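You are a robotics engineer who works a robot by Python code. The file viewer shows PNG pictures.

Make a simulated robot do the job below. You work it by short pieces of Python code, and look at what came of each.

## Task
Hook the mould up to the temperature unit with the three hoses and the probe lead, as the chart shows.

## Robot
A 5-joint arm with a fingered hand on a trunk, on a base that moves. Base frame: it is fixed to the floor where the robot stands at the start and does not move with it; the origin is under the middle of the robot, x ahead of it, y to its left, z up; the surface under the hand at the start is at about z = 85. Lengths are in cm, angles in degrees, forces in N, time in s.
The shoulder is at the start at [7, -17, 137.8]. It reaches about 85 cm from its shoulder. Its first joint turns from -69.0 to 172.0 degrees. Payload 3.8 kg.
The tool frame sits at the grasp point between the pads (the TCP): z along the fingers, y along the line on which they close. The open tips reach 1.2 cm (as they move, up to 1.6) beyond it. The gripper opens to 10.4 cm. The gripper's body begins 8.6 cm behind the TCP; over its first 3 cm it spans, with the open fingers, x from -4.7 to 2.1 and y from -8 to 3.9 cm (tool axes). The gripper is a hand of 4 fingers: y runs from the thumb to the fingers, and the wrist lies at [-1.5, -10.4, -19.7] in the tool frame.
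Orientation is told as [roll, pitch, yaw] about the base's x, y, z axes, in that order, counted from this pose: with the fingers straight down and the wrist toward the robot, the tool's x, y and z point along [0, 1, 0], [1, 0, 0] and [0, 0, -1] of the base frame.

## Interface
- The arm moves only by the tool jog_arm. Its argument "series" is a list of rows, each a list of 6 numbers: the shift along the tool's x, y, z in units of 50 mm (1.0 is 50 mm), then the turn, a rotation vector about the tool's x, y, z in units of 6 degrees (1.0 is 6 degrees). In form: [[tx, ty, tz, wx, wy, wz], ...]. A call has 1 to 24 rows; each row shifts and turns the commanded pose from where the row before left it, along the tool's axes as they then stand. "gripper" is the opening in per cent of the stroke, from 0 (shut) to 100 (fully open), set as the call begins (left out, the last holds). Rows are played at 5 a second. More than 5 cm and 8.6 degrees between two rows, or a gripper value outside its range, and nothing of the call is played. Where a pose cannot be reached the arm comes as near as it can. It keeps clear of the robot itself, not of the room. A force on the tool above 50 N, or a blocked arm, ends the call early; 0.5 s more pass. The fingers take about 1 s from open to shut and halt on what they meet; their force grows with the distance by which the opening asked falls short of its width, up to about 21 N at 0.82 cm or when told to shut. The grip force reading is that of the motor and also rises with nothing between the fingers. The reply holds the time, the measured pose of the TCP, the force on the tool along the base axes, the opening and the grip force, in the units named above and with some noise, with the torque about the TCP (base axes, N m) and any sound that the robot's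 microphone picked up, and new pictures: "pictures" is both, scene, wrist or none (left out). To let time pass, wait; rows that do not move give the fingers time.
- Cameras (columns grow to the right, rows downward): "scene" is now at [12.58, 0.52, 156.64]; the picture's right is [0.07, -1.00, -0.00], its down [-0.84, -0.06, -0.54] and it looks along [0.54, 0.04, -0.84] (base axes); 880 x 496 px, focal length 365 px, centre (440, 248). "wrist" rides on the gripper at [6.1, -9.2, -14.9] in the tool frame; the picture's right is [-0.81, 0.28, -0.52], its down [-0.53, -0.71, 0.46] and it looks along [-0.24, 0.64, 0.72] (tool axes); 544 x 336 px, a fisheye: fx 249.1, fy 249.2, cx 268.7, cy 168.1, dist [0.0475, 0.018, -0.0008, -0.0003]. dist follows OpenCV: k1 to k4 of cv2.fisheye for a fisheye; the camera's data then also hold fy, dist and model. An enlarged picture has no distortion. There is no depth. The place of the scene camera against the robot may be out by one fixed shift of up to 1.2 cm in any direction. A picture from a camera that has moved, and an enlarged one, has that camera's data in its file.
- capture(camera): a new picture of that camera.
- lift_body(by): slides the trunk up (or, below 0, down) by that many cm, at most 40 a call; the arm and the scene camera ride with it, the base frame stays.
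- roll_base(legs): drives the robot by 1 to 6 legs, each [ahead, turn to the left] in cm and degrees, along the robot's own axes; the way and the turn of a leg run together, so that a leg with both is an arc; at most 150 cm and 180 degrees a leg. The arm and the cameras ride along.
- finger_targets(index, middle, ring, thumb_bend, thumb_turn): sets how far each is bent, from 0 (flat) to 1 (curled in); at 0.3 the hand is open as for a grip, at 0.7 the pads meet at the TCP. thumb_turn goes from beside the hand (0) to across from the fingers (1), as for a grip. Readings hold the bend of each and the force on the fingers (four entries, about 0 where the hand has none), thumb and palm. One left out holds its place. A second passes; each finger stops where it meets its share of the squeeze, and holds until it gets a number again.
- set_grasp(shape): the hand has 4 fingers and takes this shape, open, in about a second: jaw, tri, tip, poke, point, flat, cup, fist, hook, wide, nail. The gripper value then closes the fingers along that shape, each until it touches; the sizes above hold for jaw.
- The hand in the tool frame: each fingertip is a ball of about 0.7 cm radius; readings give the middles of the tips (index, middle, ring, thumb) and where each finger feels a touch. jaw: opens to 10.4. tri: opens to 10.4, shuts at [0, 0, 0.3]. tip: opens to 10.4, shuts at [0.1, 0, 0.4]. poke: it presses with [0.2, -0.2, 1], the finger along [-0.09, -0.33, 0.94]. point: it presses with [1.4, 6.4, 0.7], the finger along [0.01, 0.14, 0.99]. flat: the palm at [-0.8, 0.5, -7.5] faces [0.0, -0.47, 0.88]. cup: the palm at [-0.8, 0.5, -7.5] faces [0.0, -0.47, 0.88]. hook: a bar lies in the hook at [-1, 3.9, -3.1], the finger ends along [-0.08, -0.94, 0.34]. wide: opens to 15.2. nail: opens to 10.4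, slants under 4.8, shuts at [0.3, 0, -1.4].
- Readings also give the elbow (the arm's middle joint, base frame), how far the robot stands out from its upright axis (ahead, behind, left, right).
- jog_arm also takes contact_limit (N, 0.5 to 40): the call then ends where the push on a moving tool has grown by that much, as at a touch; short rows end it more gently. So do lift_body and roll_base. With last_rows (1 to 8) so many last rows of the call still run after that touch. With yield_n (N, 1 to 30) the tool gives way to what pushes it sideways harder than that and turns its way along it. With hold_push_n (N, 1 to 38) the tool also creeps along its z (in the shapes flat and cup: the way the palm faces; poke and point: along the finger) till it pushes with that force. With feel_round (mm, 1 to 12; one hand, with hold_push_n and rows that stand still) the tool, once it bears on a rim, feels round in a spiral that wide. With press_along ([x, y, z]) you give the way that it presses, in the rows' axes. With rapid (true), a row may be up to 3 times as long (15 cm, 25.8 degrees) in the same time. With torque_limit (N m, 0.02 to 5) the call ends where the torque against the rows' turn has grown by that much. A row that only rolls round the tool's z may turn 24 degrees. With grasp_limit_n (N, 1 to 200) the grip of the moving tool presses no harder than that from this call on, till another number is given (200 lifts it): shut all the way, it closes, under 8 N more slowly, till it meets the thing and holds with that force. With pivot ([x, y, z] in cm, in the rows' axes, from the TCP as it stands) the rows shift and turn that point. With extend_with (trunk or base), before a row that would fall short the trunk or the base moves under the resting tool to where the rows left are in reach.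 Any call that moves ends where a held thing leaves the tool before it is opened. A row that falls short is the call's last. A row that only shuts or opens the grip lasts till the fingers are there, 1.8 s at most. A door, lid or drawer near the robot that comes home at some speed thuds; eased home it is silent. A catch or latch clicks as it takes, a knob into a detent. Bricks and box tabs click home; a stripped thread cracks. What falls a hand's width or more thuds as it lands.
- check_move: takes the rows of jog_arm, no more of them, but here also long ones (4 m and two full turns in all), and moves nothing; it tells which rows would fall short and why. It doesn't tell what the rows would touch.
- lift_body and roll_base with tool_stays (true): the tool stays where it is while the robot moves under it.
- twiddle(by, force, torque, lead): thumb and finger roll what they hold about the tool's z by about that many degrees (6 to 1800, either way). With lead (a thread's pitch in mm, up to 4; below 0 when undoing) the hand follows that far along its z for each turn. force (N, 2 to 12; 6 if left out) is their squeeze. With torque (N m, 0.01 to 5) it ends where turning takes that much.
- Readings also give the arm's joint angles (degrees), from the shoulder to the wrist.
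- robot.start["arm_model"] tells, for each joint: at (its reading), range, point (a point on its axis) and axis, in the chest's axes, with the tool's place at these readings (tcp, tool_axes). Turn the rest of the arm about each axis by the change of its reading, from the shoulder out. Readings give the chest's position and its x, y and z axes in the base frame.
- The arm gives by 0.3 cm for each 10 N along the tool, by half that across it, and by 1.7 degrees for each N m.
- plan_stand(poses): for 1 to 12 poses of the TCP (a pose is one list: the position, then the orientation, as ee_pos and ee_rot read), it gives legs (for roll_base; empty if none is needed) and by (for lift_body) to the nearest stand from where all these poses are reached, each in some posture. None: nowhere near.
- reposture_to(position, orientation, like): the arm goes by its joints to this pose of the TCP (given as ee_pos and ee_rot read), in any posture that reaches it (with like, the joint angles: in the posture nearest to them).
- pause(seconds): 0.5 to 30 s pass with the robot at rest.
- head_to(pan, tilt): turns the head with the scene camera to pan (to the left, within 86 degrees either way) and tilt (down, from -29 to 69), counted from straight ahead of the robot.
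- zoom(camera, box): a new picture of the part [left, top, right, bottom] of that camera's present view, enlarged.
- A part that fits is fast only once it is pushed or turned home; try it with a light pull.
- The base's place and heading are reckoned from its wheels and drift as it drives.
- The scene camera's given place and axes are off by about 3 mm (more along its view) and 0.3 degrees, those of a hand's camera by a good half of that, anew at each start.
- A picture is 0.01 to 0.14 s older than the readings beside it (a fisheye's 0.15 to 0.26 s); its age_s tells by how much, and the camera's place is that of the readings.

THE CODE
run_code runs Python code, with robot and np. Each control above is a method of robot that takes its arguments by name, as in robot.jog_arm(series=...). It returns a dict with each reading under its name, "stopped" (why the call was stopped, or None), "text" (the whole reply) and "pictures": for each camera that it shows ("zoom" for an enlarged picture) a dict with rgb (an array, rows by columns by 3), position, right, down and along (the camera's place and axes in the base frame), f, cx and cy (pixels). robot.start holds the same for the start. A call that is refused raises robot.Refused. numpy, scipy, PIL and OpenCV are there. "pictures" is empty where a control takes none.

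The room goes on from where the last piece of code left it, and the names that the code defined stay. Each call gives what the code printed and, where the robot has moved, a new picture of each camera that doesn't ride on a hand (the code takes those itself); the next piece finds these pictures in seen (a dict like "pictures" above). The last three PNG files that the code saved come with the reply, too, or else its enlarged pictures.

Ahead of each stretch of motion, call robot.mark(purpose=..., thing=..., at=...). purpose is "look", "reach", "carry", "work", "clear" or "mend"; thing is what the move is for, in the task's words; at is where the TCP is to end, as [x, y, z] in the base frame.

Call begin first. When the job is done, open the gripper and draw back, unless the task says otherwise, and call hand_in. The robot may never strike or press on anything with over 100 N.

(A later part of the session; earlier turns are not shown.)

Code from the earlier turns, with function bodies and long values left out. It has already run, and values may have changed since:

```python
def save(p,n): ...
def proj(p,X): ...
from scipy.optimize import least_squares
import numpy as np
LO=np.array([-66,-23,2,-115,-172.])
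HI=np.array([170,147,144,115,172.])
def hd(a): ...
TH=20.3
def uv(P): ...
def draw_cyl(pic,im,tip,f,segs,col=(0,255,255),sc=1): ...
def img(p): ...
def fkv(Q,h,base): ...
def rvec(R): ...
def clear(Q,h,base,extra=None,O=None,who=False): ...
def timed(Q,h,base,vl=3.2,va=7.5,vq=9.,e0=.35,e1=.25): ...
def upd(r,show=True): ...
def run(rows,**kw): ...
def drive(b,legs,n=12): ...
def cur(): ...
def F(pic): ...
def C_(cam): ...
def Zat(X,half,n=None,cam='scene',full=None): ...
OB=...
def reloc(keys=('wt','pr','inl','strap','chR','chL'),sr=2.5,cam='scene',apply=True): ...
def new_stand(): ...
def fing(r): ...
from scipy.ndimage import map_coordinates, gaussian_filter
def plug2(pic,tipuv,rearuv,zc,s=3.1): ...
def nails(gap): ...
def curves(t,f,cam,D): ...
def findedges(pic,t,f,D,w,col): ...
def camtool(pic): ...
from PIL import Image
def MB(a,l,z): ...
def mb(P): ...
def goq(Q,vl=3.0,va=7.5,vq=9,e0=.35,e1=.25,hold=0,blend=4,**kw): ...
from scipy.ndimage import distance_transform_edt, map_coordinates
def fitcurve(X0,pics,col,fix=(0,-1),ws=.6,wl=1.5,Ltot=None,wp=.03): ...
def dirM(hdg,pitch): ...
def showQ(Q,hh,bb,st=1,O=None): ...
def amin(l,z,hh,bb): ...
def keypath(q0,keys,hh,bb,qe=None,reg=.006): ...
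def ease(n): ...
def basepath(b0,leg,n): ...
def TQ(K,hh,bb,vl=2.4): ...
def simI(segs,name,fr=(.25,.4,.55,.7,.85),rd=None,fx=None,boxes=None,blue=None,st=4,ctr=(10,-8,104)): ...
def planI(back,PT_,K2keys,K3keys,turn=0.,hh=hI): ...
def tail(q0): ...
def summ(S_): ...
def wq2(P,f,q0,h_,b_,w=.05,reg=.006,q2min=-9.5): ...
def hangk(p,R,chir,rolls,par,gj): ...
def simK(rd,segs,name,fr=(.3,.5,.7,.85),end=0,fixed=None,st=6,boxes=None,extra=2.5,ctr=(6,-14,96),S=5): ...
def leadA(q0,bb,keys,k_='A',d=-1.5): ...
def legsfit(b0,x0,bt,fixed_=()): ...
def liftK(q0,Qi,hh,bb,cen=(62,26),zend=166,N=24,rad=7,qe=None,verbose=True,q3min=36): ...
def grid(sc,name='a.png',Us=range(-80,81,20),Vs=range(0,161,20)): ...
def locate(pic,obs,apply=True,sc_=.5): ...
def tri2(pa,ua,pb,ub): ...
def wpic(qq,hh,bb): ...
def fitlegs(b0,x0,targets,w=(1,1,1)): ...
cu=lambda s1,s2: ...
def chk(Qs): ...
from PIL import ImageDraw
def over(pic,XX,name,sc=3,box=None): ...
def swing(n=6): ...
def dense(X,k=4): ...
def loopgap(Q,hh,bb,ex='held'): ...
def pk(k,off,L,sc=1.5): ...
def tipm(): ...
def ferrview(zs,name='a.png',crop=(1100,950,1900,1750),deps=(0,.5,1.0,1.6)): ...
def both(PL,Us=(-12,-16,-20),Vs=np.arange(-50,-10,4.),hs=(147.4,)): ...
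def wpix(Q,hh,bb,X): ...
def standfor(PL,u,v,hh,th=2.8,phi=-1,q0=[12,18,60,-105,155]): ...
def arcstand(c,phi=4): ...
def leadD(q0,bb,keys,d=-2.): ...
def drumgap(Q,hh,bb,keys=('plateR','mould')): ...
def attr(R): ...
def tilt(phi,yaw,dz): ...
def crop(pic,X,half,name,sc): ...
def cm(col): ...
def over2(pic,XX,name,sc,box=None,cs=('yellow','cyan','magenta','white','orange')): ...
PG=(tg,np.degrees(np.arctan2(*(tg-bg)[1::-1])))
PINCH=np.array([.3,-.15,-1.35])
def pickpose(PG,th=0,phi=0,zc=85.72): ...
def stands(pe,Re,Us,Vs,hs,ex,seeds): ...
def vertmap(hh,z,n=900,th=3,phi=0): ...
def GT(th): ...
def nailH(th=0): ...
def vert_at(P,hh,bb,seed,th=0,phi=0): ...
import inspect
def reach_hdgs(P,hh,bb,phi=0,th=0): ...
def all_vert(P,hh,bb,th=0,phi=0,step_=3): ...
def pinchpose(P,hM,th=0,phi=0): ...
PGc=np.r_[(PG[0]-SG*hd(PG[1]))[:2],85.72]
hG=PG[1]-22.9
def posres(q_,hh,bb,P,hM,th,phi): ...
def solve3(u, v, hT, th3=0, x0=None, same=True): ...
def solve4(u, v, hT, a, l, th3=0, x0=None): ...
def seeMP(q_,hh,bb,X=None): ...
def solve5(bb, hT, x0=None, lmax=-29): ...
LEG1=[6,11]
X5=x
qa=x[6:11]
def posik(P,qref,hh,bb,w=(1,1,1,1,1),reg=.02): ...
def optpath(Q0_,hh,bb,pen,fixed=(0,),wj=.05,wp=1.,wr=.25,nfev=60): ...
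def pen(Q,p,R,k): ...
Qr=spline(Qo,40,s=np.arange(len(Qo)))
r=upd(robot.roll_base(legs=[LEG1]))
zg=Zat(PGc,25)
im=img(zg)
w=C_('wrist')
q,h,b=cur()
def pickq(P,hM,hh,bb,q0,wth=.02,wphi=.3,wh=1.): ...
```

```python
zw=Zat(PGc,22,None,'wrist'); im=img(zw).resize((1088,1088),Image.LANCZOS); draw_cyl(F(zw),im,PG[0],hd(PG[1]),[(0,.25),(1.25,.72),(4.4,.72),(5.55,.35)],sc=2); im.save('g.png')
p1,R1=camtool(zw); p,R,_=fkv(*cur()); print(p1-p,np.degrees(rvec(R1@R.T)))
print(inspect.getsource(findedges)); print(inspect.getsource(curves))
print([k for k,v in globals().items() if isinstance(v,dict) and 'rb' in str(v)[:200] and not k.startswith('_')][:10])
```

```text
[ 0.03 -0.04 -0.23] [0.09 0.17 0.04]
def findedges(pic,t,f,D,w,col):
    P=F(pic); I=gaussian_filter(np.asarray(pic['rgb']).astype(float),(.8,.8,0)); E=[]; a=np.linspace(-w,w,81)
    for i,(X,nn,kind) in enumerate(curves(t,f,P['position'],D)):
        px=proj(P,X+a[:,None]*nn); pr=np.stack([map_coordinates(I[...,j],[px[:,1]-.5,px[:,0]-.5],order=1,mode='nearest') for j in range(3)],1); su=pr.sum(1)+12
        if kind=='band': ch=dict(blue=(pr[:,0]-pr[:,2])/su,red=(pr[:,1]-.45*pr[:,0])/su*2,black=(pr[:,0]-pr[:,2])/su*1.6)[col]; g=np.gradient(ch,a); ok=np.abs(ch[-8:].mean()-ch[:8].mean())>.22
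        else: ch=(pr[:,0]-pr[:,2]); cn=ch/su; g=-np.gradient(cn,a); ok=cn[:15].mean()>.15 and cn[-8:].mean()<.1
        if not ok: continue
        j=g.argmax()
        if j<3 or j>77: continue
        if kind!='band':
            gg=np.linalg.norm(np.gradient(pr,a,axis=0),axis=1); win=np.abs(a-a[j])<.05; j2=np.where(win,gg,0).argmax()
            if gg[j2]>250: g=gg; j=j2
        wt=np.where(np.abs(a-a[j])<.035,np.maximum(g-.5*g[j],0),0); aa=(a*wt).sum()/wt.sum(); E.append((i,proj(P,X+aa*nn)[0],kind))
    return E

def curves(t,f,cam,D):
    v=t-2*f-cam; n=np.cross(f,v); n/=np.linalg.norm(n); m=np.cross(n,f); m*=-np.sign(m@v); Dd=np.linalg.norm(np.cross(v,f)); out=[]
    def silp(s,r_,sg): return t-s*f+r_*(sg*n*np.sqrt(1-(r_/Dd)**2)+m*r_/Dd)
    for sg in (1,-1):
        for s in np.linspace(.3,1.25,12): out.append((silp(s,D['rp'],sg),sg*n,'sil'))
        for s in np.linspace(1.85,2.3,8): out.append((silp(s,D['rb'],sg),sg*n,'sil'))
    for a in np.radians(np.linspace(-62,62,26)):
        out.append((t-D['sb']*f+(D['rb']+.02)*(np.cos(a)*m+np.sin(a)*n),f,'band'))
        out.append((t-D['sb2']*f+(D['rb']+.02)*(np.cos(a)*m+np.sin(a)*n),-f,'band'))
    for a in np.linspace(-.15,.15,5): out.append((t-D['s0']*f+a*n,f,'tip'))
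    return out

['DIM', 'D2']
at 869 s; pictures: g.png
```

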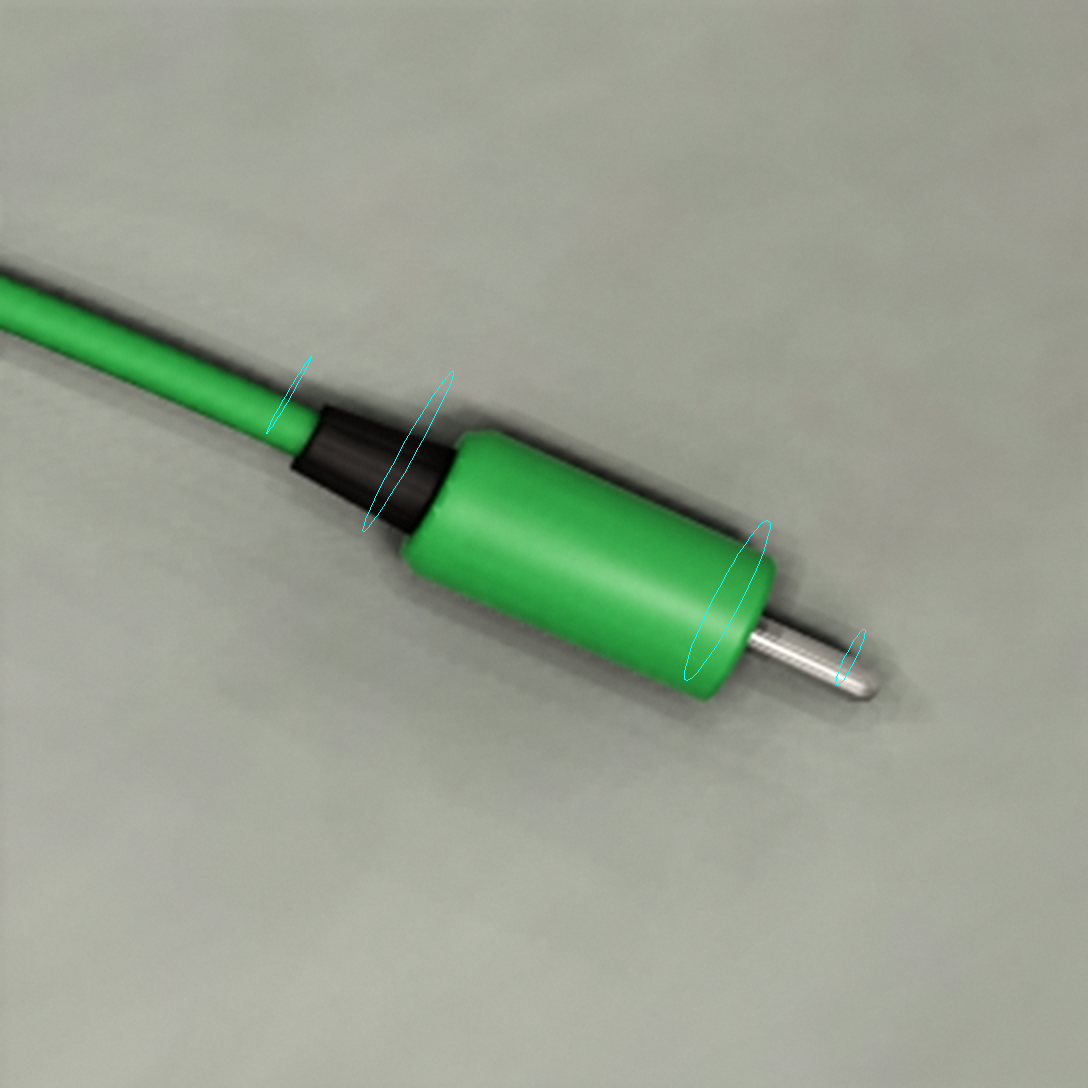

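```python
GD=dict(rb=.68,s1=1.25,s2=4.4,rp=.16)
def gcurves(t,f,cam,D,parts):
    v=t-2*f-cam; n=np.cross(f,v); n/=np.linalg.norm(n); m=np.cross(n,f); m*=-np.sign(m@v); Dd=np.linalg.norm(np.cross(v,f)); out=[]
    def silp(s,r_,sg): return t-s*f+r_*(sg*n*np.sqrt(1-(r_/Dd)**2)+m*r_/Dd)
    for sg in (1,-1):
        for s in np.linspace(D['s1']+.25,D['s2']-.25,24): out.append((silp(s,D['rb'],sg),sg*n,'body'))
        if 'pin' in parts:
            for s in np.linspace(.25,1.0,8): out.append((silp(s,D['rp'],sg),sg*n,'pin'))
    for s,sg,nm in ((D['s1'],1,'front'),(D['s2'],-1,'rear')):
        c=t-s*f; side=-1 if (cam-c)@(sg*f)>0 else 1          # the rim that forms the outline
        if nm in parts:
            for a in np.radians(np.r_[np.linspace(-62,-35,5),np.linspace(35,62,5)]): out.append((c+(D['rb']-.08)*(side*np.cos(a)*m+np.sin(a)*n),sg*f,nm))
    if 'tip' in parts: out.append((t,f,'tip'))
    return out
def gfit(pics,t,f,prior=None,D=None,freeD=(),ws=(.45,.2,.1),parts=('front','rear'),draw=None,pinsign=1):
    D=dict(D or GD); PP=[F(p_) for p_ in pics]; II=[gaussian_filter(np.asarray(p_['rgb']).astype(float),(.8,.8,0)) for p_ in pics]
    for w in ws:
        E=[]; a=np.linspace(-w,w,81)
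        for j,(P,I) in enumerate(zip(PP,II)):
            for i,(X,nn,kind) in enumerate(gcurves(t,f,P['position'],D,parts)):
                px=proj(P,X+a[:,None]*nn)
                if px.min()<1 or px[:,0].max()>I.shape[1]-2 or px[:,1].max()>I.shape[0]-2: continue
                pr=np.stack([map_coordinates(I[...,c],[px[:,1]-.5,px[:,0]-.5],order=1) for c in range(3)],1)
                if kind in('pin','tip'):
                    if w>.15: continue
                    g=np.linalg.norm(np.gradient(pr,a,axis=0),axis=1); g[np.abs(a)>.07]=0
                    if g.max()<200: continue
                else:
                    ch=pr[:,1]-pr[:,0]; g=-np.gradient(ch,a)
                    if ch[:10].mean()<22 or ch[-8:].mean()>.4*ch[:10].mean(): continue
                k=g.argmax()
                if k<3 or k>77: continue
                wt=np.where(np.abs(a-a[k])<.04,np.maximum(g-.5*g[k],0),0); E.append((j,i,proj(P,X+(a*wt).sum()/wt.sum()*nn)[0],kind))
        e1=np.cross(f,[.1,.2,1]); e1/=np.linalg.norm(e1); e2=np.cross(f,e1)
        def un(x):
            ff=f+x[3]*e1+x[4]*e2; DD=dict(D); DD.update({n_:D[n_]+x[5+i] for i,n_ in enumerate(freeD)}); return t+x[:3],ff/np.linalg.norm(ff),DD
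        def res(x):
            tt,ff,DD=un(x); r=[]
            for j,P in enumerate(PP):
                C=gcurves(tt,ff,P['position'],DD,parts); Ej=[e for e in E if e[0]==j]
                if not Ej: continue
                X=np.array([C[e[1]][0] for e in Ej]); N=np.array([C[e[1]][1] for e in Ej]); a_=proj(P,X); d=proj(P,X+.05*N)-a_; d/=np.linalg.norm(d,axis=1)[:,None]
                r+=list(((np.array([e[2] for e in Ej])-a_)*d).sum(1)*np.linalg.norm(tt-P['position'])/P['f']/.01)
            return np.r_[r,[] if prior is None else prior(tt,ff),.05*x]
        s=least_squares(res,np.zeros(5+len(freeD)),loss='soft_l1'); t,f,D=un(s.x)
    print('  green edges',{k_:sum(e[3]==k_ for e in E) for k_ in ('body','front','rear','pin','tip')},'med %.3f'%(np.median(np.abs(s.fun[:len(E)]))*.01),{k_:round(D[k_],3) for k_ in freeD})
    if draw:
        j=len(pics)-1; im=img(pics[j]); sc=1088/im.size[0] if im.size[0]<800 else 1.5; im=im.resize((int(im.size[0]*sc),int(im.size[1]*sc)),Image.BICUBIC); d=ImageDraw.Draw(im)
        for X,_,_ in gcurves(t,f,PP[j]['position'],D,('pin','tip','front','rear')): u,v=proj(PP[j],X)[0]*sc; d.ellipse([u-1.5,v-1.5,u+1.5,v+1.5],fill='cyan')
        for e in E:
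            if e[0]==j: u,v=e[2]*sc; d.ellipse([u-1,v-1,u+1,v+1],fill='red')
        im.save(draw)
    return t,f,D
ontab=lambda t,f:[(t[2]-85.73)/.003,f[2]/.001]
t_,f_,D_=gfit([zw],PG[0]+.3*hd(PG[1]),hd(PG[1]),ontab,freeD=('rb','s2'),draw='g.png'); print(t_-PG[0],np.degrees(np.arctan2(f_[1],f_[0]))-PG[1])
t2,f2,D2_=gfit([zg],PG[0],hd(PG[1]),ontab,freeD=('rb','s2')); print(t2-PG[0],np.degrees(np.arctan2(f2[1],f2[0]))-PG[1])
```

```text
green edges {'body': 48, 'front': 10, 'rear': 10, 'pin': 0, 'tip': 0} med 0.001 {'rb': np.float64(0.633), 's2': np.float64(4.199)}
[-0.04 -0.29  0.08] 0.7065919875439164
  green edges {'body': 48, 'front': 10, 'rear': 7, 'pin': 0, 'tip': 0} med 0.004 {'rb': np.float64(0.612), 's2': np.float64(4.009)}
[0.03 0.04 0.08] 1.1192345277685405
at 869 s; pictures: g.png
```

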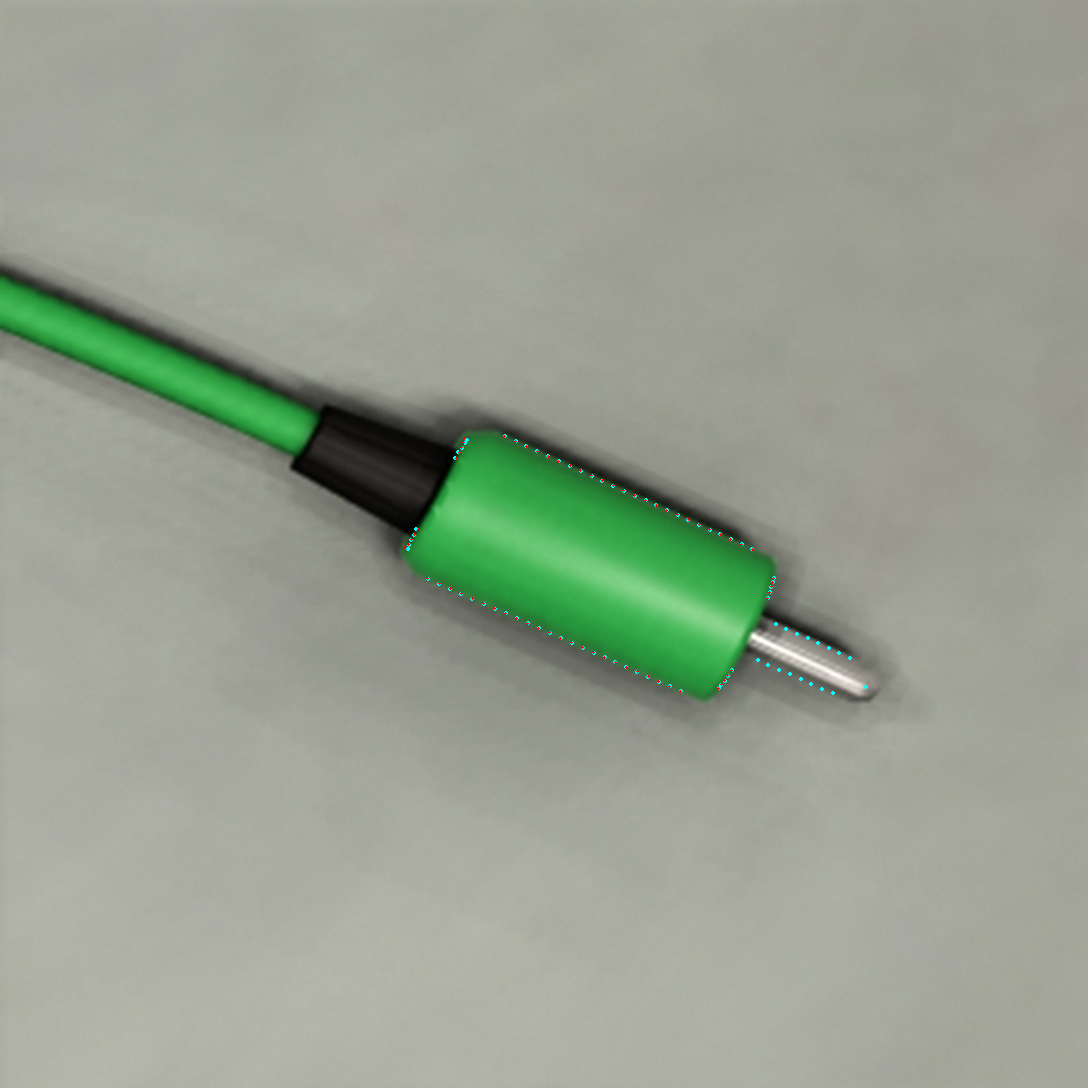

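```python
GD=dict(rb=.645,s1=1.38,s2=4.35,rp=.16)
ontab=lambda t,f:[(t[2]-85.70)/.003,f[2]/.001]
t_,f_,_=gfit([zw],t_+.13*f_,f_,ontab); hG=np.degrees(np.arctan2(f_[1],f_[0]))-22.9; PGc=np.r_[(t_-2.87*f_)[:2],85.72]; print(mb(PGc),hG)
h1=120.5; q,h,b=cur(); qp,a_,e_=pickq(PGc,hG+180,h1,b,qa); print(qp,a_,e_,fkv(qp,h1,b)[0])
robot.mark(purpose='reach',thing='probe lead plug',at=list(fkv(qp,h1,b)[0]))
r=upd(robot.set_grasp(shape='nail'))
r=goq([q,(q+qp)/2,qp],gripper=26,hold=2); fing(r)
r=upd(robot.lift_body(by=float(h1+2.6-cur()[1])))
q,h,b=cur(); zw=Zat(PGc,55,None,'wrist'); t_,f_,_=gfit([zw],t_,f_,ontab,draw='g.png'); p1,R1=camtool(zw)
print('plug centre in tool',R1.T@(t_-2.87*f_-p1),'dir',R1.T@f_, 'rel. to pinch',mb(t_-2.87*f_)-mb(p1+R1@PINCH),attr(R1)-[22.9,0,0],np.degrees(np.arctan2(f_[1],f_[0]))-22.9+180)
```

```text
green edges {'body': 48, 'front': 10, 'rear': 10, 'pin': 0, 'tip': 0} med 0.015 {}
[ 38.03 -38.36  85.72] -80.81132377760625
[-57.73 104.84  65.43  12.09 129.28] [99.2  4.7 -0. ] [ 0.  0. -0.] [ 79.63 -30.18  84.35]
t 870.1 stop None pos [78.6, -20.12, 110.35] rot [2.0, -0.1, 37.2] F [-0.5, -0.9, -0.5] gap 10.22 gf 0.1 q [-59.9 106.3  67.5   7.2 130.5] base [  1.03 -31.03  64.72] h 147.63
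t 872.1 stop None pos [78.7, -20.19, 111.25] rot [4.6, 0.2, 38.1] F [-0.7, 0.4, -0.3] gap 2.64 gf 0.1 q [-58.  105.1  65.5  11.9 129.7] base [  1.01 -31.07  64.72] h 147.63
    ['mean force: [-0.04, 0.12, 0.15]', "joints allow a turn about the tool's z of: [0.0, 0.0]"]
   tips [[0.21, 2.06, -1.49], [-0.84, -0.39, -4.76], [-2.5, -0.72, -5.43], [0.2, -2.25, -1.54]] ff [0.0, 0.0, 0.0, 0.0, 0.0, 0.0] bend [0.71, 0.93, 0.95, 0.5, 1.0]
t 875.5 stop None pos [78.61, -20.14, 86.93] rot [4.9, 0.2, 38.5] F [0.1, -0.7, -0.4] gap 2.69 gf 0.0 q [-57.7 104.9  65.4  12.4 129.3] base [  1.05 -30.9   64.72] h 123.13
  green edges {'body': 38, 'front': 5, 'rear': 10, 'pin': 0, 'tip': 0} med 0.014 {}
plug centre in tool [ 0.16 -0.15  1.09] dir [-1.   -0.01 -0.09] rel. to pinch [-0.02  0.06 -2.44] [99.39  4.86  0.19] 98.58946219795754
at 875 s; pictures: scene, g.png
```

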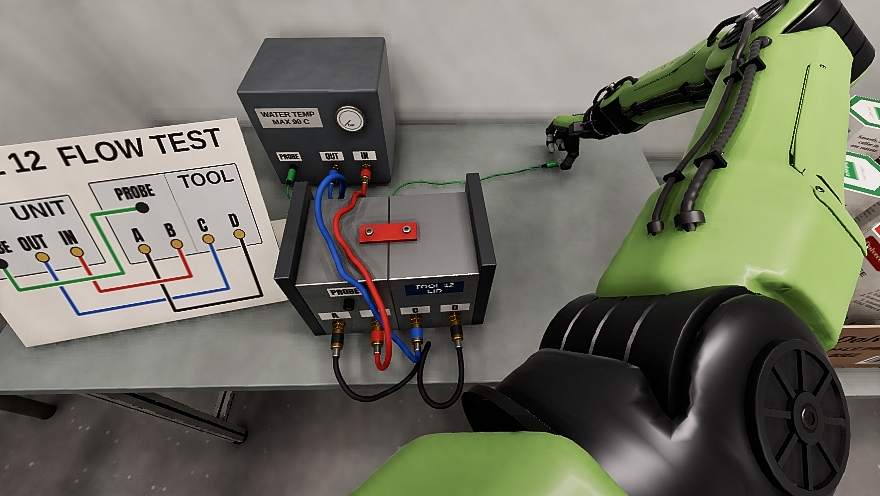

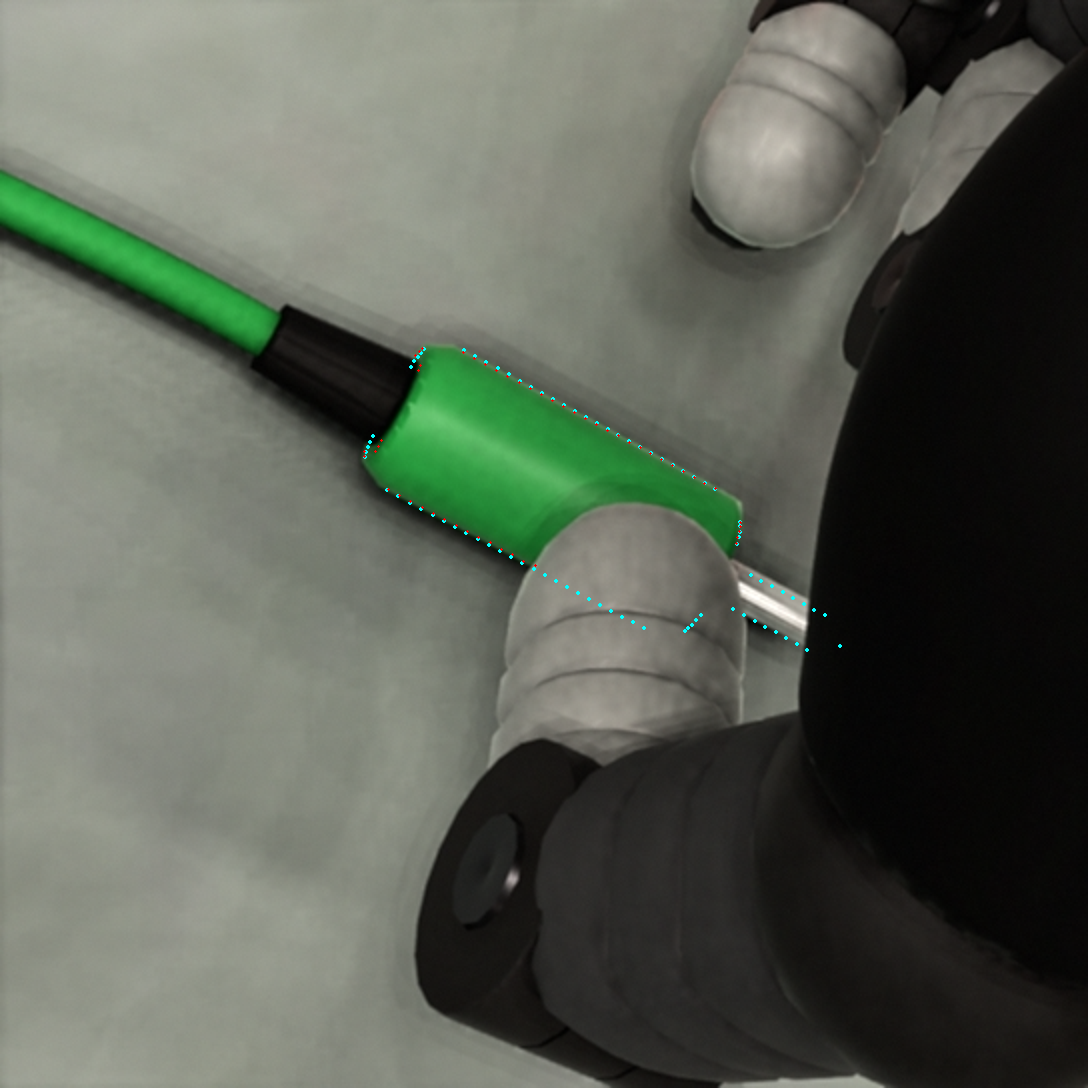

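```python
r=upd(robot.lift_body(by=-2.25,contact_limit=3))
r=run([[0]*6]*4,hold_push_n=3); fing(r)
```

```text
t 877.4 stop None pos [78.52, -20.16, 84.64] rot [4.8, 0.1, 38.4] F [-0.1, 0.5, -0.1] gap 2.69 gf 0.1 q [-57.8 104.9  65.4  12.3 129.4] base [  1.06 -31.02  64.72] h 120.79
t 878.2 stop None pos [78.57, -20.27, 84.56] rot [4.8, 0.2, 38.4] F [-1.0, 0.2, 0.8] gap 2.69 gf 0.0 q [-57.8 104.8  65.6  12.1 129.2] base [  1.07 -31.02  64.72] h 120.79
    ['mean force: [0.11, 0.12, -0.03]', "out of reach, approached as far as the arm can: row 3 (row 3: the arm can't take that pose from this posture; short by 0.0 cm and 0.0 degrees)", "joints allow a turn about the tool's z of: [0.0, 0.0]"]
   tips [[0.17, 2.17, -1.31], [-0.84, -0.39, -4.76], [-2.5, -0.72, -5.43], [0.2, -2.25, -1.54]] ff [0.0, 0.1, 0.1, 0.1, 0.0, 0.1] bend [0.71, 0.93, 0.95, 0.5, 1.0]
at 878 s; pictures: scene
```

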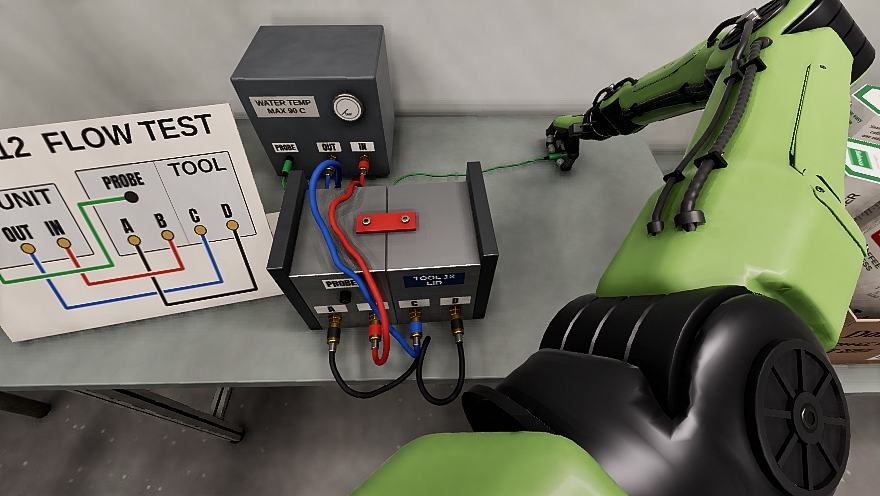

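```python
r=upd(robot.lift_body(by=-0.5,contact_limit=2.5)); fing(r)
zw=Zat(PGc,55,'g.png','wrist')
```

```text
t 879.2 stop the force on the tool changed by as much as was asked; the commanded pose is now the measured one pos [78.62, -20.22, 84.38] rot [4.8, 0.0, 38.4] F [0.1, 1.2, 0.6] gap 2.65 gf 0.0 q [-57.7 104.9  65.4  12.3 129.3] base [  1.06 -31.07  64.72] h 120.44
    ['touch: [[0.47, 1.68, -0.64], -, -, -]']
   tips [[0.17, 2.17, -1.31], [-0.84, -0.39, -4.76], [-2.5, -0.72, -5.43], [0.29, -2.24, -1.5]] ff [0.6, 0.0, 0.0, 0.0, 0.0, 0.0] bend [0.71, 0.93, 0.95, 0.5, 1.0]
at 879 s; pictures: scene, g.png
```

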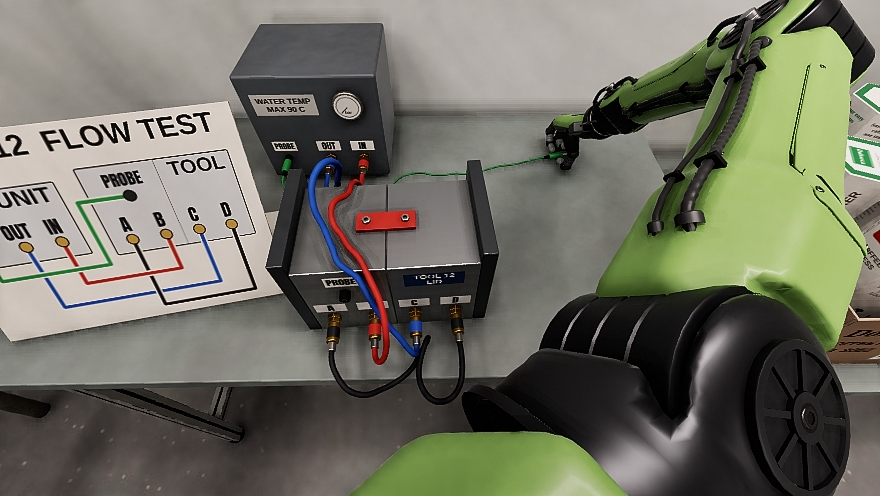

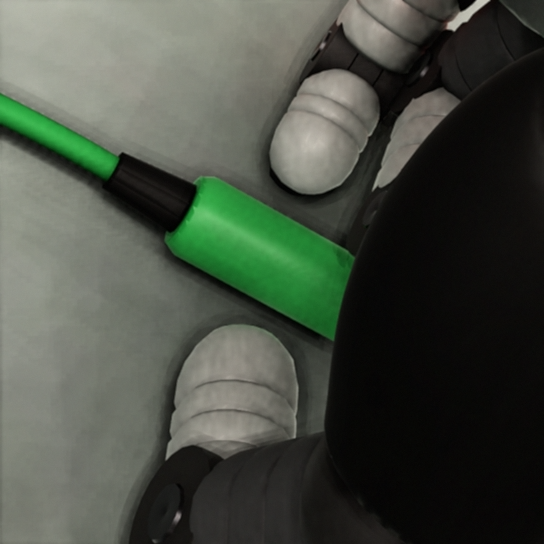

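```python
r=run([[0]*6]*4,gripper=0,grasp_limit_n=5); fing(r)
zw=Zat(PGc,55,'g.png','wrist')
```

```text
t 880.7 stop None pos [78.49, -20.27, 84.29] rot [4.8, 0.1, 38.4] F [-0.2, -0.5, 0.8] gap 0.86 gf 5.1 q [-57.7 104.9  65.5  12.3 129.3] base [  1.06 -31.07  64.72] h 120.44
    ['mean force: [-0.11, -0.01, 0.98]', 'touch: [[0.46, 0.58, -1.31], -, -, [0.27, -0.83, -1.49]]', "joints allow a turn about the tool's z of: [0.0, 0.0]"]
   tips [[0.4, 1.01, -1.41], [-0.93, -0.44, -4.94], [-2.42, -0.66, -5.89], [0.27, -1.29, -1.65]] ff [5.9, 0.0, 0.1, 0.1, 5.3, 0.1] bend [0.75, 0.95, 0.97, 0.5, 1.0]
at 881 s; pictures: scene, g.png
```

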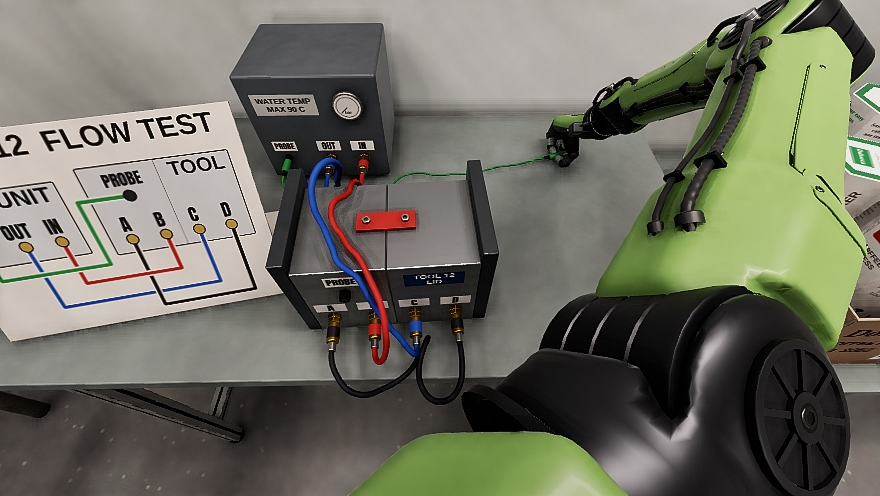

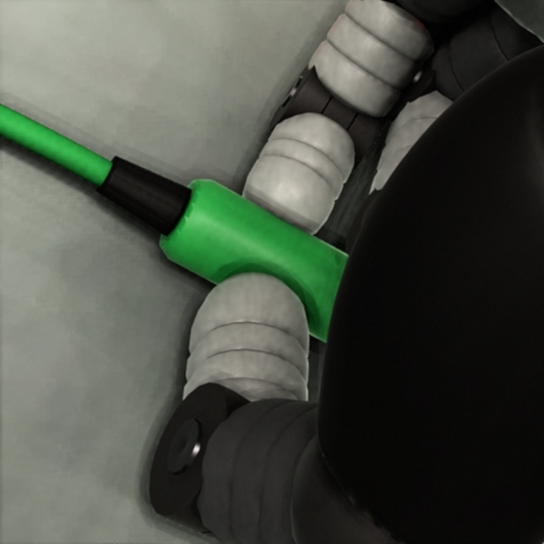

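```python
q,h,b=cur()
def repick(P,hM,bb,x0=(15,33,54,-91,118,140)):
    def g(x):
        p,R,_=fkv(x[:5],x[5],bb); a=attr(R); dh=(a[0]-22.9-hM+180)%360-180
        return np.r_[3*(p+R@PINCH-P),dh,.5*a[2],.1*a[1],.5*max(34-x[2],0),.5*max(-110-x[3],0)]
    r=least_squares(g,np.array(x0,float),bounds=(np.r_[LO+2,110],np.r_[HI-2,148.5])); p,R,_=fkv(r.x[:5],r.x[5],bb); a=attr(R); a[0]-=22.9
    return r.x,a.round(1),np.abs(p+R@PINCH-P).max().round(2)
for a,l in ((27,-33),(26.5,-35),(28.5,-34),(25,-36)):
    P_=MB(a,l,85.72); print((a,l),'set',[(hM,)+tuple(np.round(z_,0).astype(int).tolist() for z_ in pickq(P_,hM,h,b,X5[11:16],wth=.3,wphi=.02)[:2]) for hM in (172,182)])
    for hM in (-30,-20,-10,0):
        x,a_,e_=repick(P_,hM,b); print('    ',hM,x.round(0),a_,e_,drumgap(x[:5],x[5],b)[0])
```

```text
(27, -33) set [(172, [-53, 100, 66, 53, 63], [-188, 0, -5]), (182, [-59, 106, 64, 56, 58], [-178, 0, 1])]
     -30 [ 29.  32.  34. -93. 133. 140.] [-30.    2.   -0.1] 0.0 {'plateR': 5.37, 'mould': 8.5}
     -20 [ 23.  32.  43. -93. 125. 140.] [-20.  -0.   0.] 0.0 {'plateR': 5.1, 'mould': 8.34}
     -10 [ 17.  33.  54. -94. 119. 139.] [-10.  -0.  -0.] 0.0 {'plateR': 4.51, 'mould': 7.83}
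     0 [ 12.  35.  62. -93. 113. 139.] [0. 0. 0.] 0.0 {'plateR': 4.04, 'mould': 7.36}
(26.5, -35) set [(172, [-53, 97, 63, 57, 61], [-188, 0, -6]), (182, [-59, 104, 62, 60, 56], [-178, 0, 0])]
     -30 [ 26.  32.  34. -89. 135. 142.] [-30.    4.5  -0.3] 0.01 {'plateR': 6.22, 'mould': 9.44}
     -20 [ 24.  33.  36. -87. 125. 142.] [-20.   0.  -0.] 0.0 {'plateR': 6.53, 'mould': 9.69}
     -10 [ 17.  33.  48. -88. 119. 142.] [-10.  -0.   0.] 0.0 {'plateR': 5.87, 'mould': 9.16}
     0 [ 11.  34.  56. -86. 113. 141.] [ 0.  0. -0.] 0.0 {'plateR': 5.31, 'mould': 8.66}
(28.5, -34) set [(172, [-57, 105, 64, 52, 66], [-188, 0, 2]), (182, [-62, 110, 61, 55, 60], [-178, 0, 6])]
     -30 [ 30.  34.  34. -94. 131. 138.] [-30.    2.1  -0.2] 0.0 {'plateR': 6.15, 'mould': 9.44}
     -20 [ 26.  34.  41. -94. 123. 138.] [-20.  -0.   0.] 0.0 {'plateR': 6.05, 'mould': 9.19}
     -10 [ 20.  35.  51. -93. 117. 138.] [-10.  -0.   0.] 0.0 {'plateR': 5.54, 'mould': 8.8}
     0 [ 14.  35.  58. -91. 111. 138.] [ 0. -0. -0.] 0.0 {'plateR': 5.14, 'mould': 8.48}
(25, -36) set [(172, [-50, 92, 61, 63, 58], [-188, 0, -12]), (182, [-57, 100, 61, 64, 54], [-178, 0, -5])]
     -30 [ 23.  32.  34. -85. 137. 144.] [-30.    6.1  -0.3] 0.01 {'plateR': 6.33, 'mould': 9.57}
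     -20 [ 22.  32.  34. -83. 126. 144.] [-20.    0.7  -0.1] 0.0 {'plateR': 6.78, 'mould': 10.01}
     -10 [ 16.  33.  45. -84. 120. 144.] [-10.   0.   0.] 0.0 {'plateR': 6.19, 'mould': 9.5}
     0 [  9.  34.  54. -83. 114. 144.] [-0. -0.  0.] 0.0 {'plateR': 5.58, 'mould': 8.57}
at 881 s; pictures: none, as the robot has not moved
```

```python
q,h,b=cur(); p,R,_=fkv(q,h,b); P0=p+R@PINCH; a0=attr(R); print(mb(P0),a0)
PS=MB(27,-33.5,P0[2]+.25)
def carryq(P,hM,pitch,q0,wh=.1):
    def g(x):
        p,R,_=fkv(x,h,b); a=attr(R); dh=(a[0]-22.9-hM+180)%360-180
        return np.r_[3*(p+R@PINCH-P),wh*dh,.02*a[2],.15*(a[1]-pitch),.5*max(-61-x[0],0)]
    return least_squares(g,np.clip(q0,LO+2.1,HI-2.1),bounds=(LO+2,HI-2)).x
Qc=[q]
for t in np.linspace(0,1,13)[1:]:
    s=3*t**2-2*t**3; z=np.interp(t,[0,.17,.35,.7,1],[0,1.3,2.0,1.9,0])
    Qc.append(carryq(P0+(PS-P0)*s+[0,0,z],a0[0]-22.9+(180-(a0[0]-22.9))*s,a0[1],Qc[-1],wh=1 if t>.9 else .1))
Qc=np.array(Qc)
for x in Qc:
    p,R,_=fkv(x,h,b); print(x.round(0),mb(p+R@PINCH),(attr(R)-[22.9,0,0]).round(0),{k:v[0] for k,v in clear(x,h,b,nails(1),O={k:OB[k] for k in OB if k not in('table','apron')},who=True).items()})
Qt=timed(Qc,h,b,vl=1.4,va=7); print(len(Qt),chk(Qt))
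```

```text
[ 38.08 -38.23  85.67] [122.26   4.85   0.12]
[-58. 105.  66.  12. 129.] [ 38.08 -38.23  85.67] [99.  5.  0.] {}
[-61. 108.  60.  22. 131.] [ 37.87 -38.14  86.3 ] [102.   6.   5.] {}
[-61. 109.  58.  28. 128.] [ 37.27 -37.88  86.95] [107.   6.   7.] {}
[-61. 109.  57.  33. 122.] [ 36.36 -37.49  87.31] [114.   7.   9.] {}
[-59. 108.  57.  38. 114.] [ 35.22 -37.    87.66] [122.   7.   8.] {}
[-52. 102.  61.  39. 100.] [ 33.93 -36.45  87.73] [132.   7.   1.] {}
[-49.  98.  61.  43.  90.] [ 32.55 -35.86  87.75] [141.   6.  -4.] {}
[-51. 100.  61.  48.  84.] [ 31.17 -35.28  87.76] [150.   5.  -2.] {}
[-54. 103.  61.  53.  78.] [ 29.87 -34.73  87.76] [-201.    5.   -0.] {}
[-57. 105.  61.  56.  73.] [ 28.73 -34.24  87.46] [-193.    5.    2.] {}
[-59. 107.  61.  58.  68.] [ 27.82 -33.85  86.96] [-186.    5.    3.] {}
[-61. 109.  61.  59.  65.] [ 27.22 -33.59  86.44] [-182.    5.    4.] {}
[-61. 109.  62.  58.  63.] [ 26.99 -33.5   85.92] [-180.    4.    4.] {}
17 every row is in reach
at 881 s; pictures: scene
```

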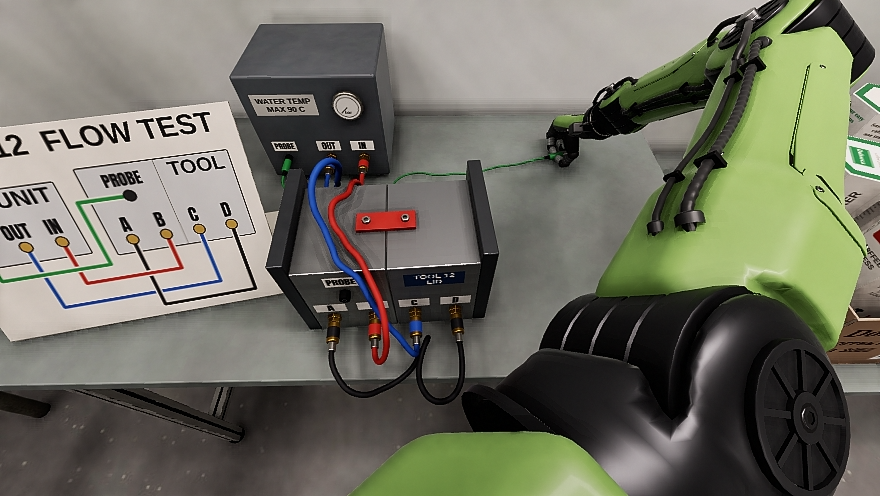

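```python
qs,a_,e_=pickq(MB(26.8,-33.5,P0[2]+.2),179,h,b,Qc[-1],wth=0,wphi=.02)
def g_(x):
    p,R,_=fkv(x,h,b); a=attr(R); return np.r_[3*(p+R@PINCH-MB(26.7,-33.5,P0[2]+.2)),(a[0]-22.9-179+180)%360-180,.5*(a[1]-a0[1])]
qs=least_squares(g_,Qc[-1]).x; print(qs,attr(fkv(qs,h,b)[1]))
zp=np.interp(np.linspace(0,1,13),[0,.08,.17,.35,.7,.92,1],[0,.6,1.1,1.7,1.6,.6,.2])+P0[2]
def pen(Q,p,R,k):
    a=np.array([attr(R_) for R_ in R]); return np.r_[3*((p+R@PINCH)[:,2]-zp),.1*(a[:,1]-a0[1])]
Qo=optpath(np.linspace(q,qs,13),h,b,pen)
for x in Qo[::2]:
    p,R,_=fkv(x,h,b); print(x.round(0),mb(p+R@PINCH),(attr(R)-[22.9,0,0]).round(0))
robot.mark(purpose='carry',thing='probe lead plug',at=list(fkv(qs,h,b)[0]))
r=goq(Qo,vl=1.4,va=7,grasp_limit_n=8,hold=1); fing(r)
zw=Zat(MB(26.7,-33.5,85.8),80,'g.png','wrist'); save(C_('wrist'),'w.png')
```

```text
[-61.36 108.63  62.31  58.3   64.08] [-158.1     4.85    3.77]
[-58. 105.  66.  12. 129.] [ 38.08 -38.23  85.67] [99.  5.  0.]
[-55. 104.  63.  23. 117.] [ 36.84 -37.28  86.73] [113.   5.   1.]
[-54. 104.  62.  33. 106.] [ 35.16 -36.4   87.28] [126.   5.   2.]
[-55. 104.  61.  41.  96.] [ 33.17 -35.59  87.34] [139.   5.   3.]
[-56. 105.  61.  48.  85.] [ 31.09 -34.82  87.25] [152.   5.   3.]
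[-58. 107.  61.  54.  75.] [ 28.89 -34.14  86.67] [-194.    5.    4.]
[-61. 109.  62.  58.  64.] [ 26.7  -33.5   85.87] [-181.    5.    4.]
t 884.1 stop None pos [66.18, -21.4, 84.42] rot [4.9, 3.6, 118.4] F [0.4, 0.0, -0.3] gap 0.63 gf 7.7 q [-61.4 108.5  62.4  58.2  64. ] base [  1.08 -31.06  64.72] h 120.49
    ['touch: [[0.27, 0.46, -1.25], -, -, [0.17, -0.8, -1.46]]', "joints allow a turn about the tool's z of: [0.0, 0.0]"]
   tips [[0.32, 0.8, -1.27], [-0.85, -0.32, -5.84], [-2.49, -0.5, -6.59], [0.18, -1.28, -1.54]] ff [7.3, 0.0, 0.0, 0.1, 7.2, 0.1] bend [0.75, 1.0, 1.0, 0.5, 1.0]
at 884 s; pictures: scene, g.png, w.png
```

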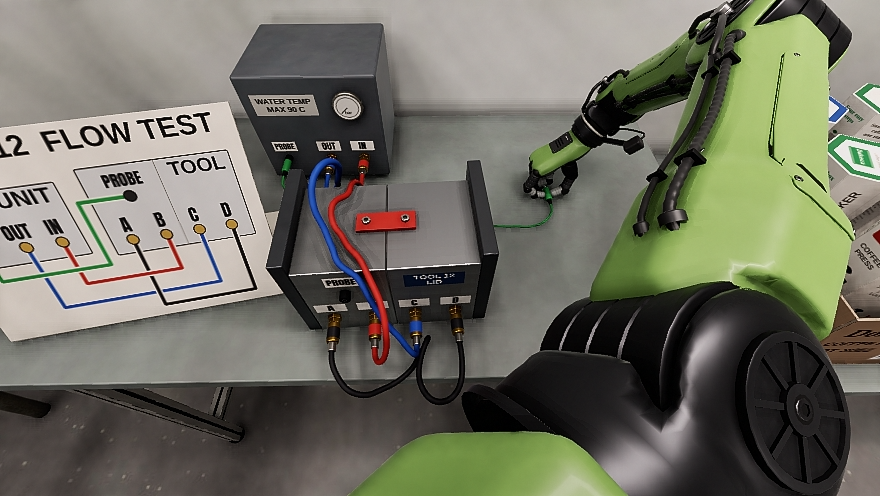

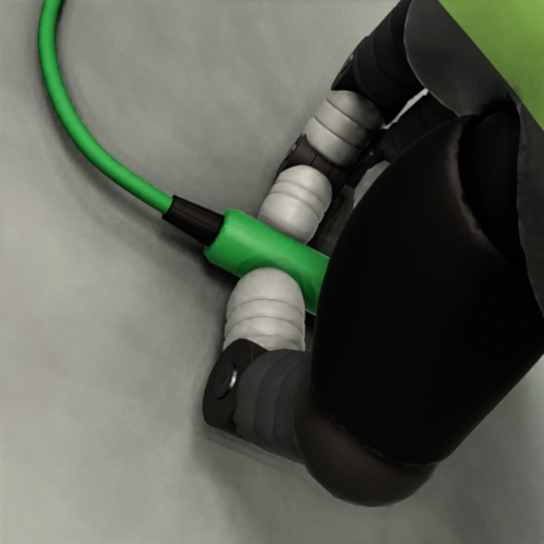

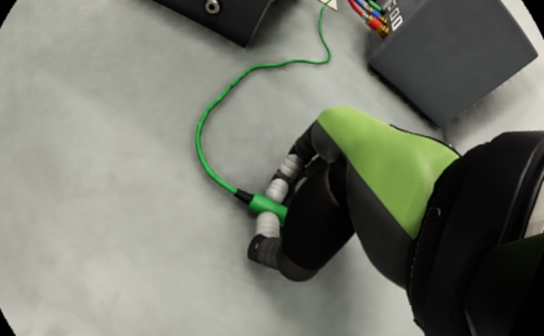

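```python
q,h,b=cur(); robot.mark(purpose='clear',thing='probe lead plug',at=list(fkv(q,140,b)[0]))
r=run([[0]*6]*4,gripper=26); fing(r)
zw=Zat(MB(26.7,-33.5,85.8),60,None,'wrist'); save(zw,'g.png')
```

```text
t 885.8 stop None pos [66.05, -21.44, 84.54] rot [4.8, 3.8, 118.3] F [-0.6, 0.0, 1.3] gap 2.73 gf 0.1 q [-61.3 108.5  62.6  57.9  64.1] base [  1.07 -31.07  64.72] h 120.49
    ['mean force: [-0.06, 0.0, 0.07]', "joints allow a turn about the tool's z of: [0.0, 0.0]"]
   tips [[0.16, 2.16, -1.35], [-0.88, -0.36, -4.72], [-2.55, -0.75, -5.52], [0.3, -2.21, -1.5]] ff [0.0, 0.0, 0.0, 0.0, 0.0, 0.0] bend [0.71, 0.93, 0.95, 0.5, 1.0]
at 886 s; pictures: scene, g.png
```

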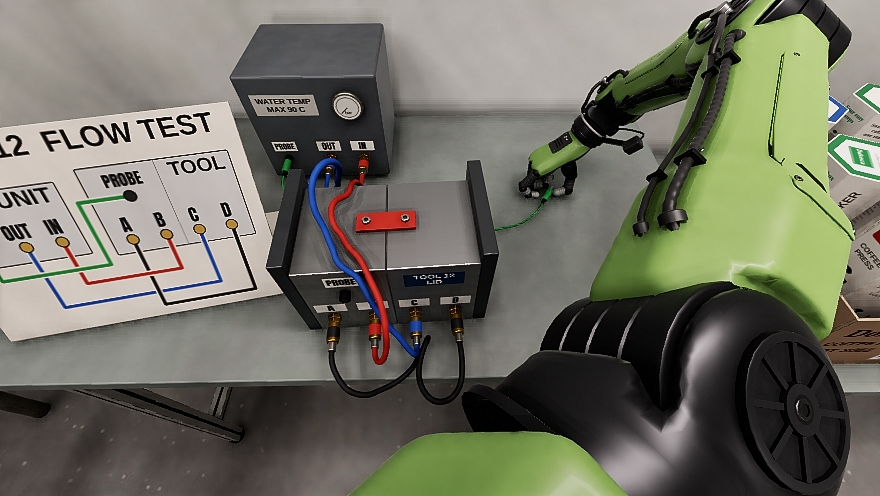

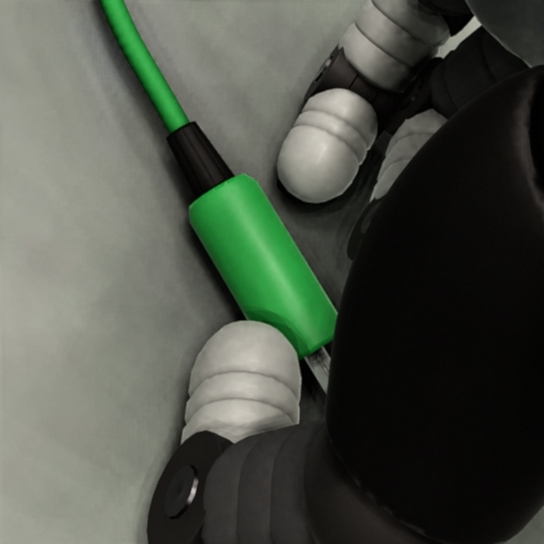

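```python
t_,hh_,L_=plug2(zw,(330,400),(180,128),85.70); print(mb(t_),hh_-22.9,L_)
t_,f_,_=gfit([zw],t_,hd(hh_),ontab,draw='g.png'); hP=np.degrees(np.arctan2(f_[1],f_[0]))-22.9; Pc=t_-2.87*f_; print(mb(Pc),hP)
p1,R1=camtool(zw)
for nm,i in (('index',0),('thumb',3)):
    X=p1+R1@np.array(r['fingertips'][i]); d=X-t_; s=-d@f_; print(nm,'s',round(s,2),'radial',round(np.linalg.norm(d+s*f_),2))
for hM in (hP,-35,-40,-45,-50):
    x,a_,e_=repick(np.r_[Pc[:2],85.72],hM,b,x0=(29,32,36,-93,133,140)); print('    ',round(hM),x.round(0),a_,e_,drumgap(x[:5],x[5],b)[0])
```

```text
[ 28.61 -35.3   85.7 ] -38.24428618330716 5.0261968024144945
  green edges {'body': 42, 'front': 4, 'rear': 10, 'pin': 0, 'tip': 0} med 0.005 {}
[ 26.62 -33.59  85.7 ] -36.11250919191823
index s 4.01 radial 2.05
thumb s 1.6 radial 1.63
     -36 [ 28.  32.  34. -93. 141. 141.] [-36.1   6.2  -0.3] 0.01 {'plateR': 5.3, 'mould': 8.42}
     -35 [ 28.  32.  34. -92. 140. 141.] [-35.    5.6  -0.3] 0.01 {'plateR': 5.34, 'mould': 8.47}
     -40 [ 28.  32.  34. -94. 145. 140.] [-40.    8.3  -0.4] 0.01 {'plateR': 5.14, 'mould': 8.23}
     -45 [ 29.  32.  34. -96. 151. 139.] [-44.9  10.9  -0.4] 0.01 {'plateR': 4.83, 'mould': 8.01}
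     -50 [ 30.  32.  34. -98. 156. 139.] [-49.9  13.4  -0.4] 0.01 {'plateR': 4.57, 'mould': 7.84}
at 886 s; pictures: g.png
```

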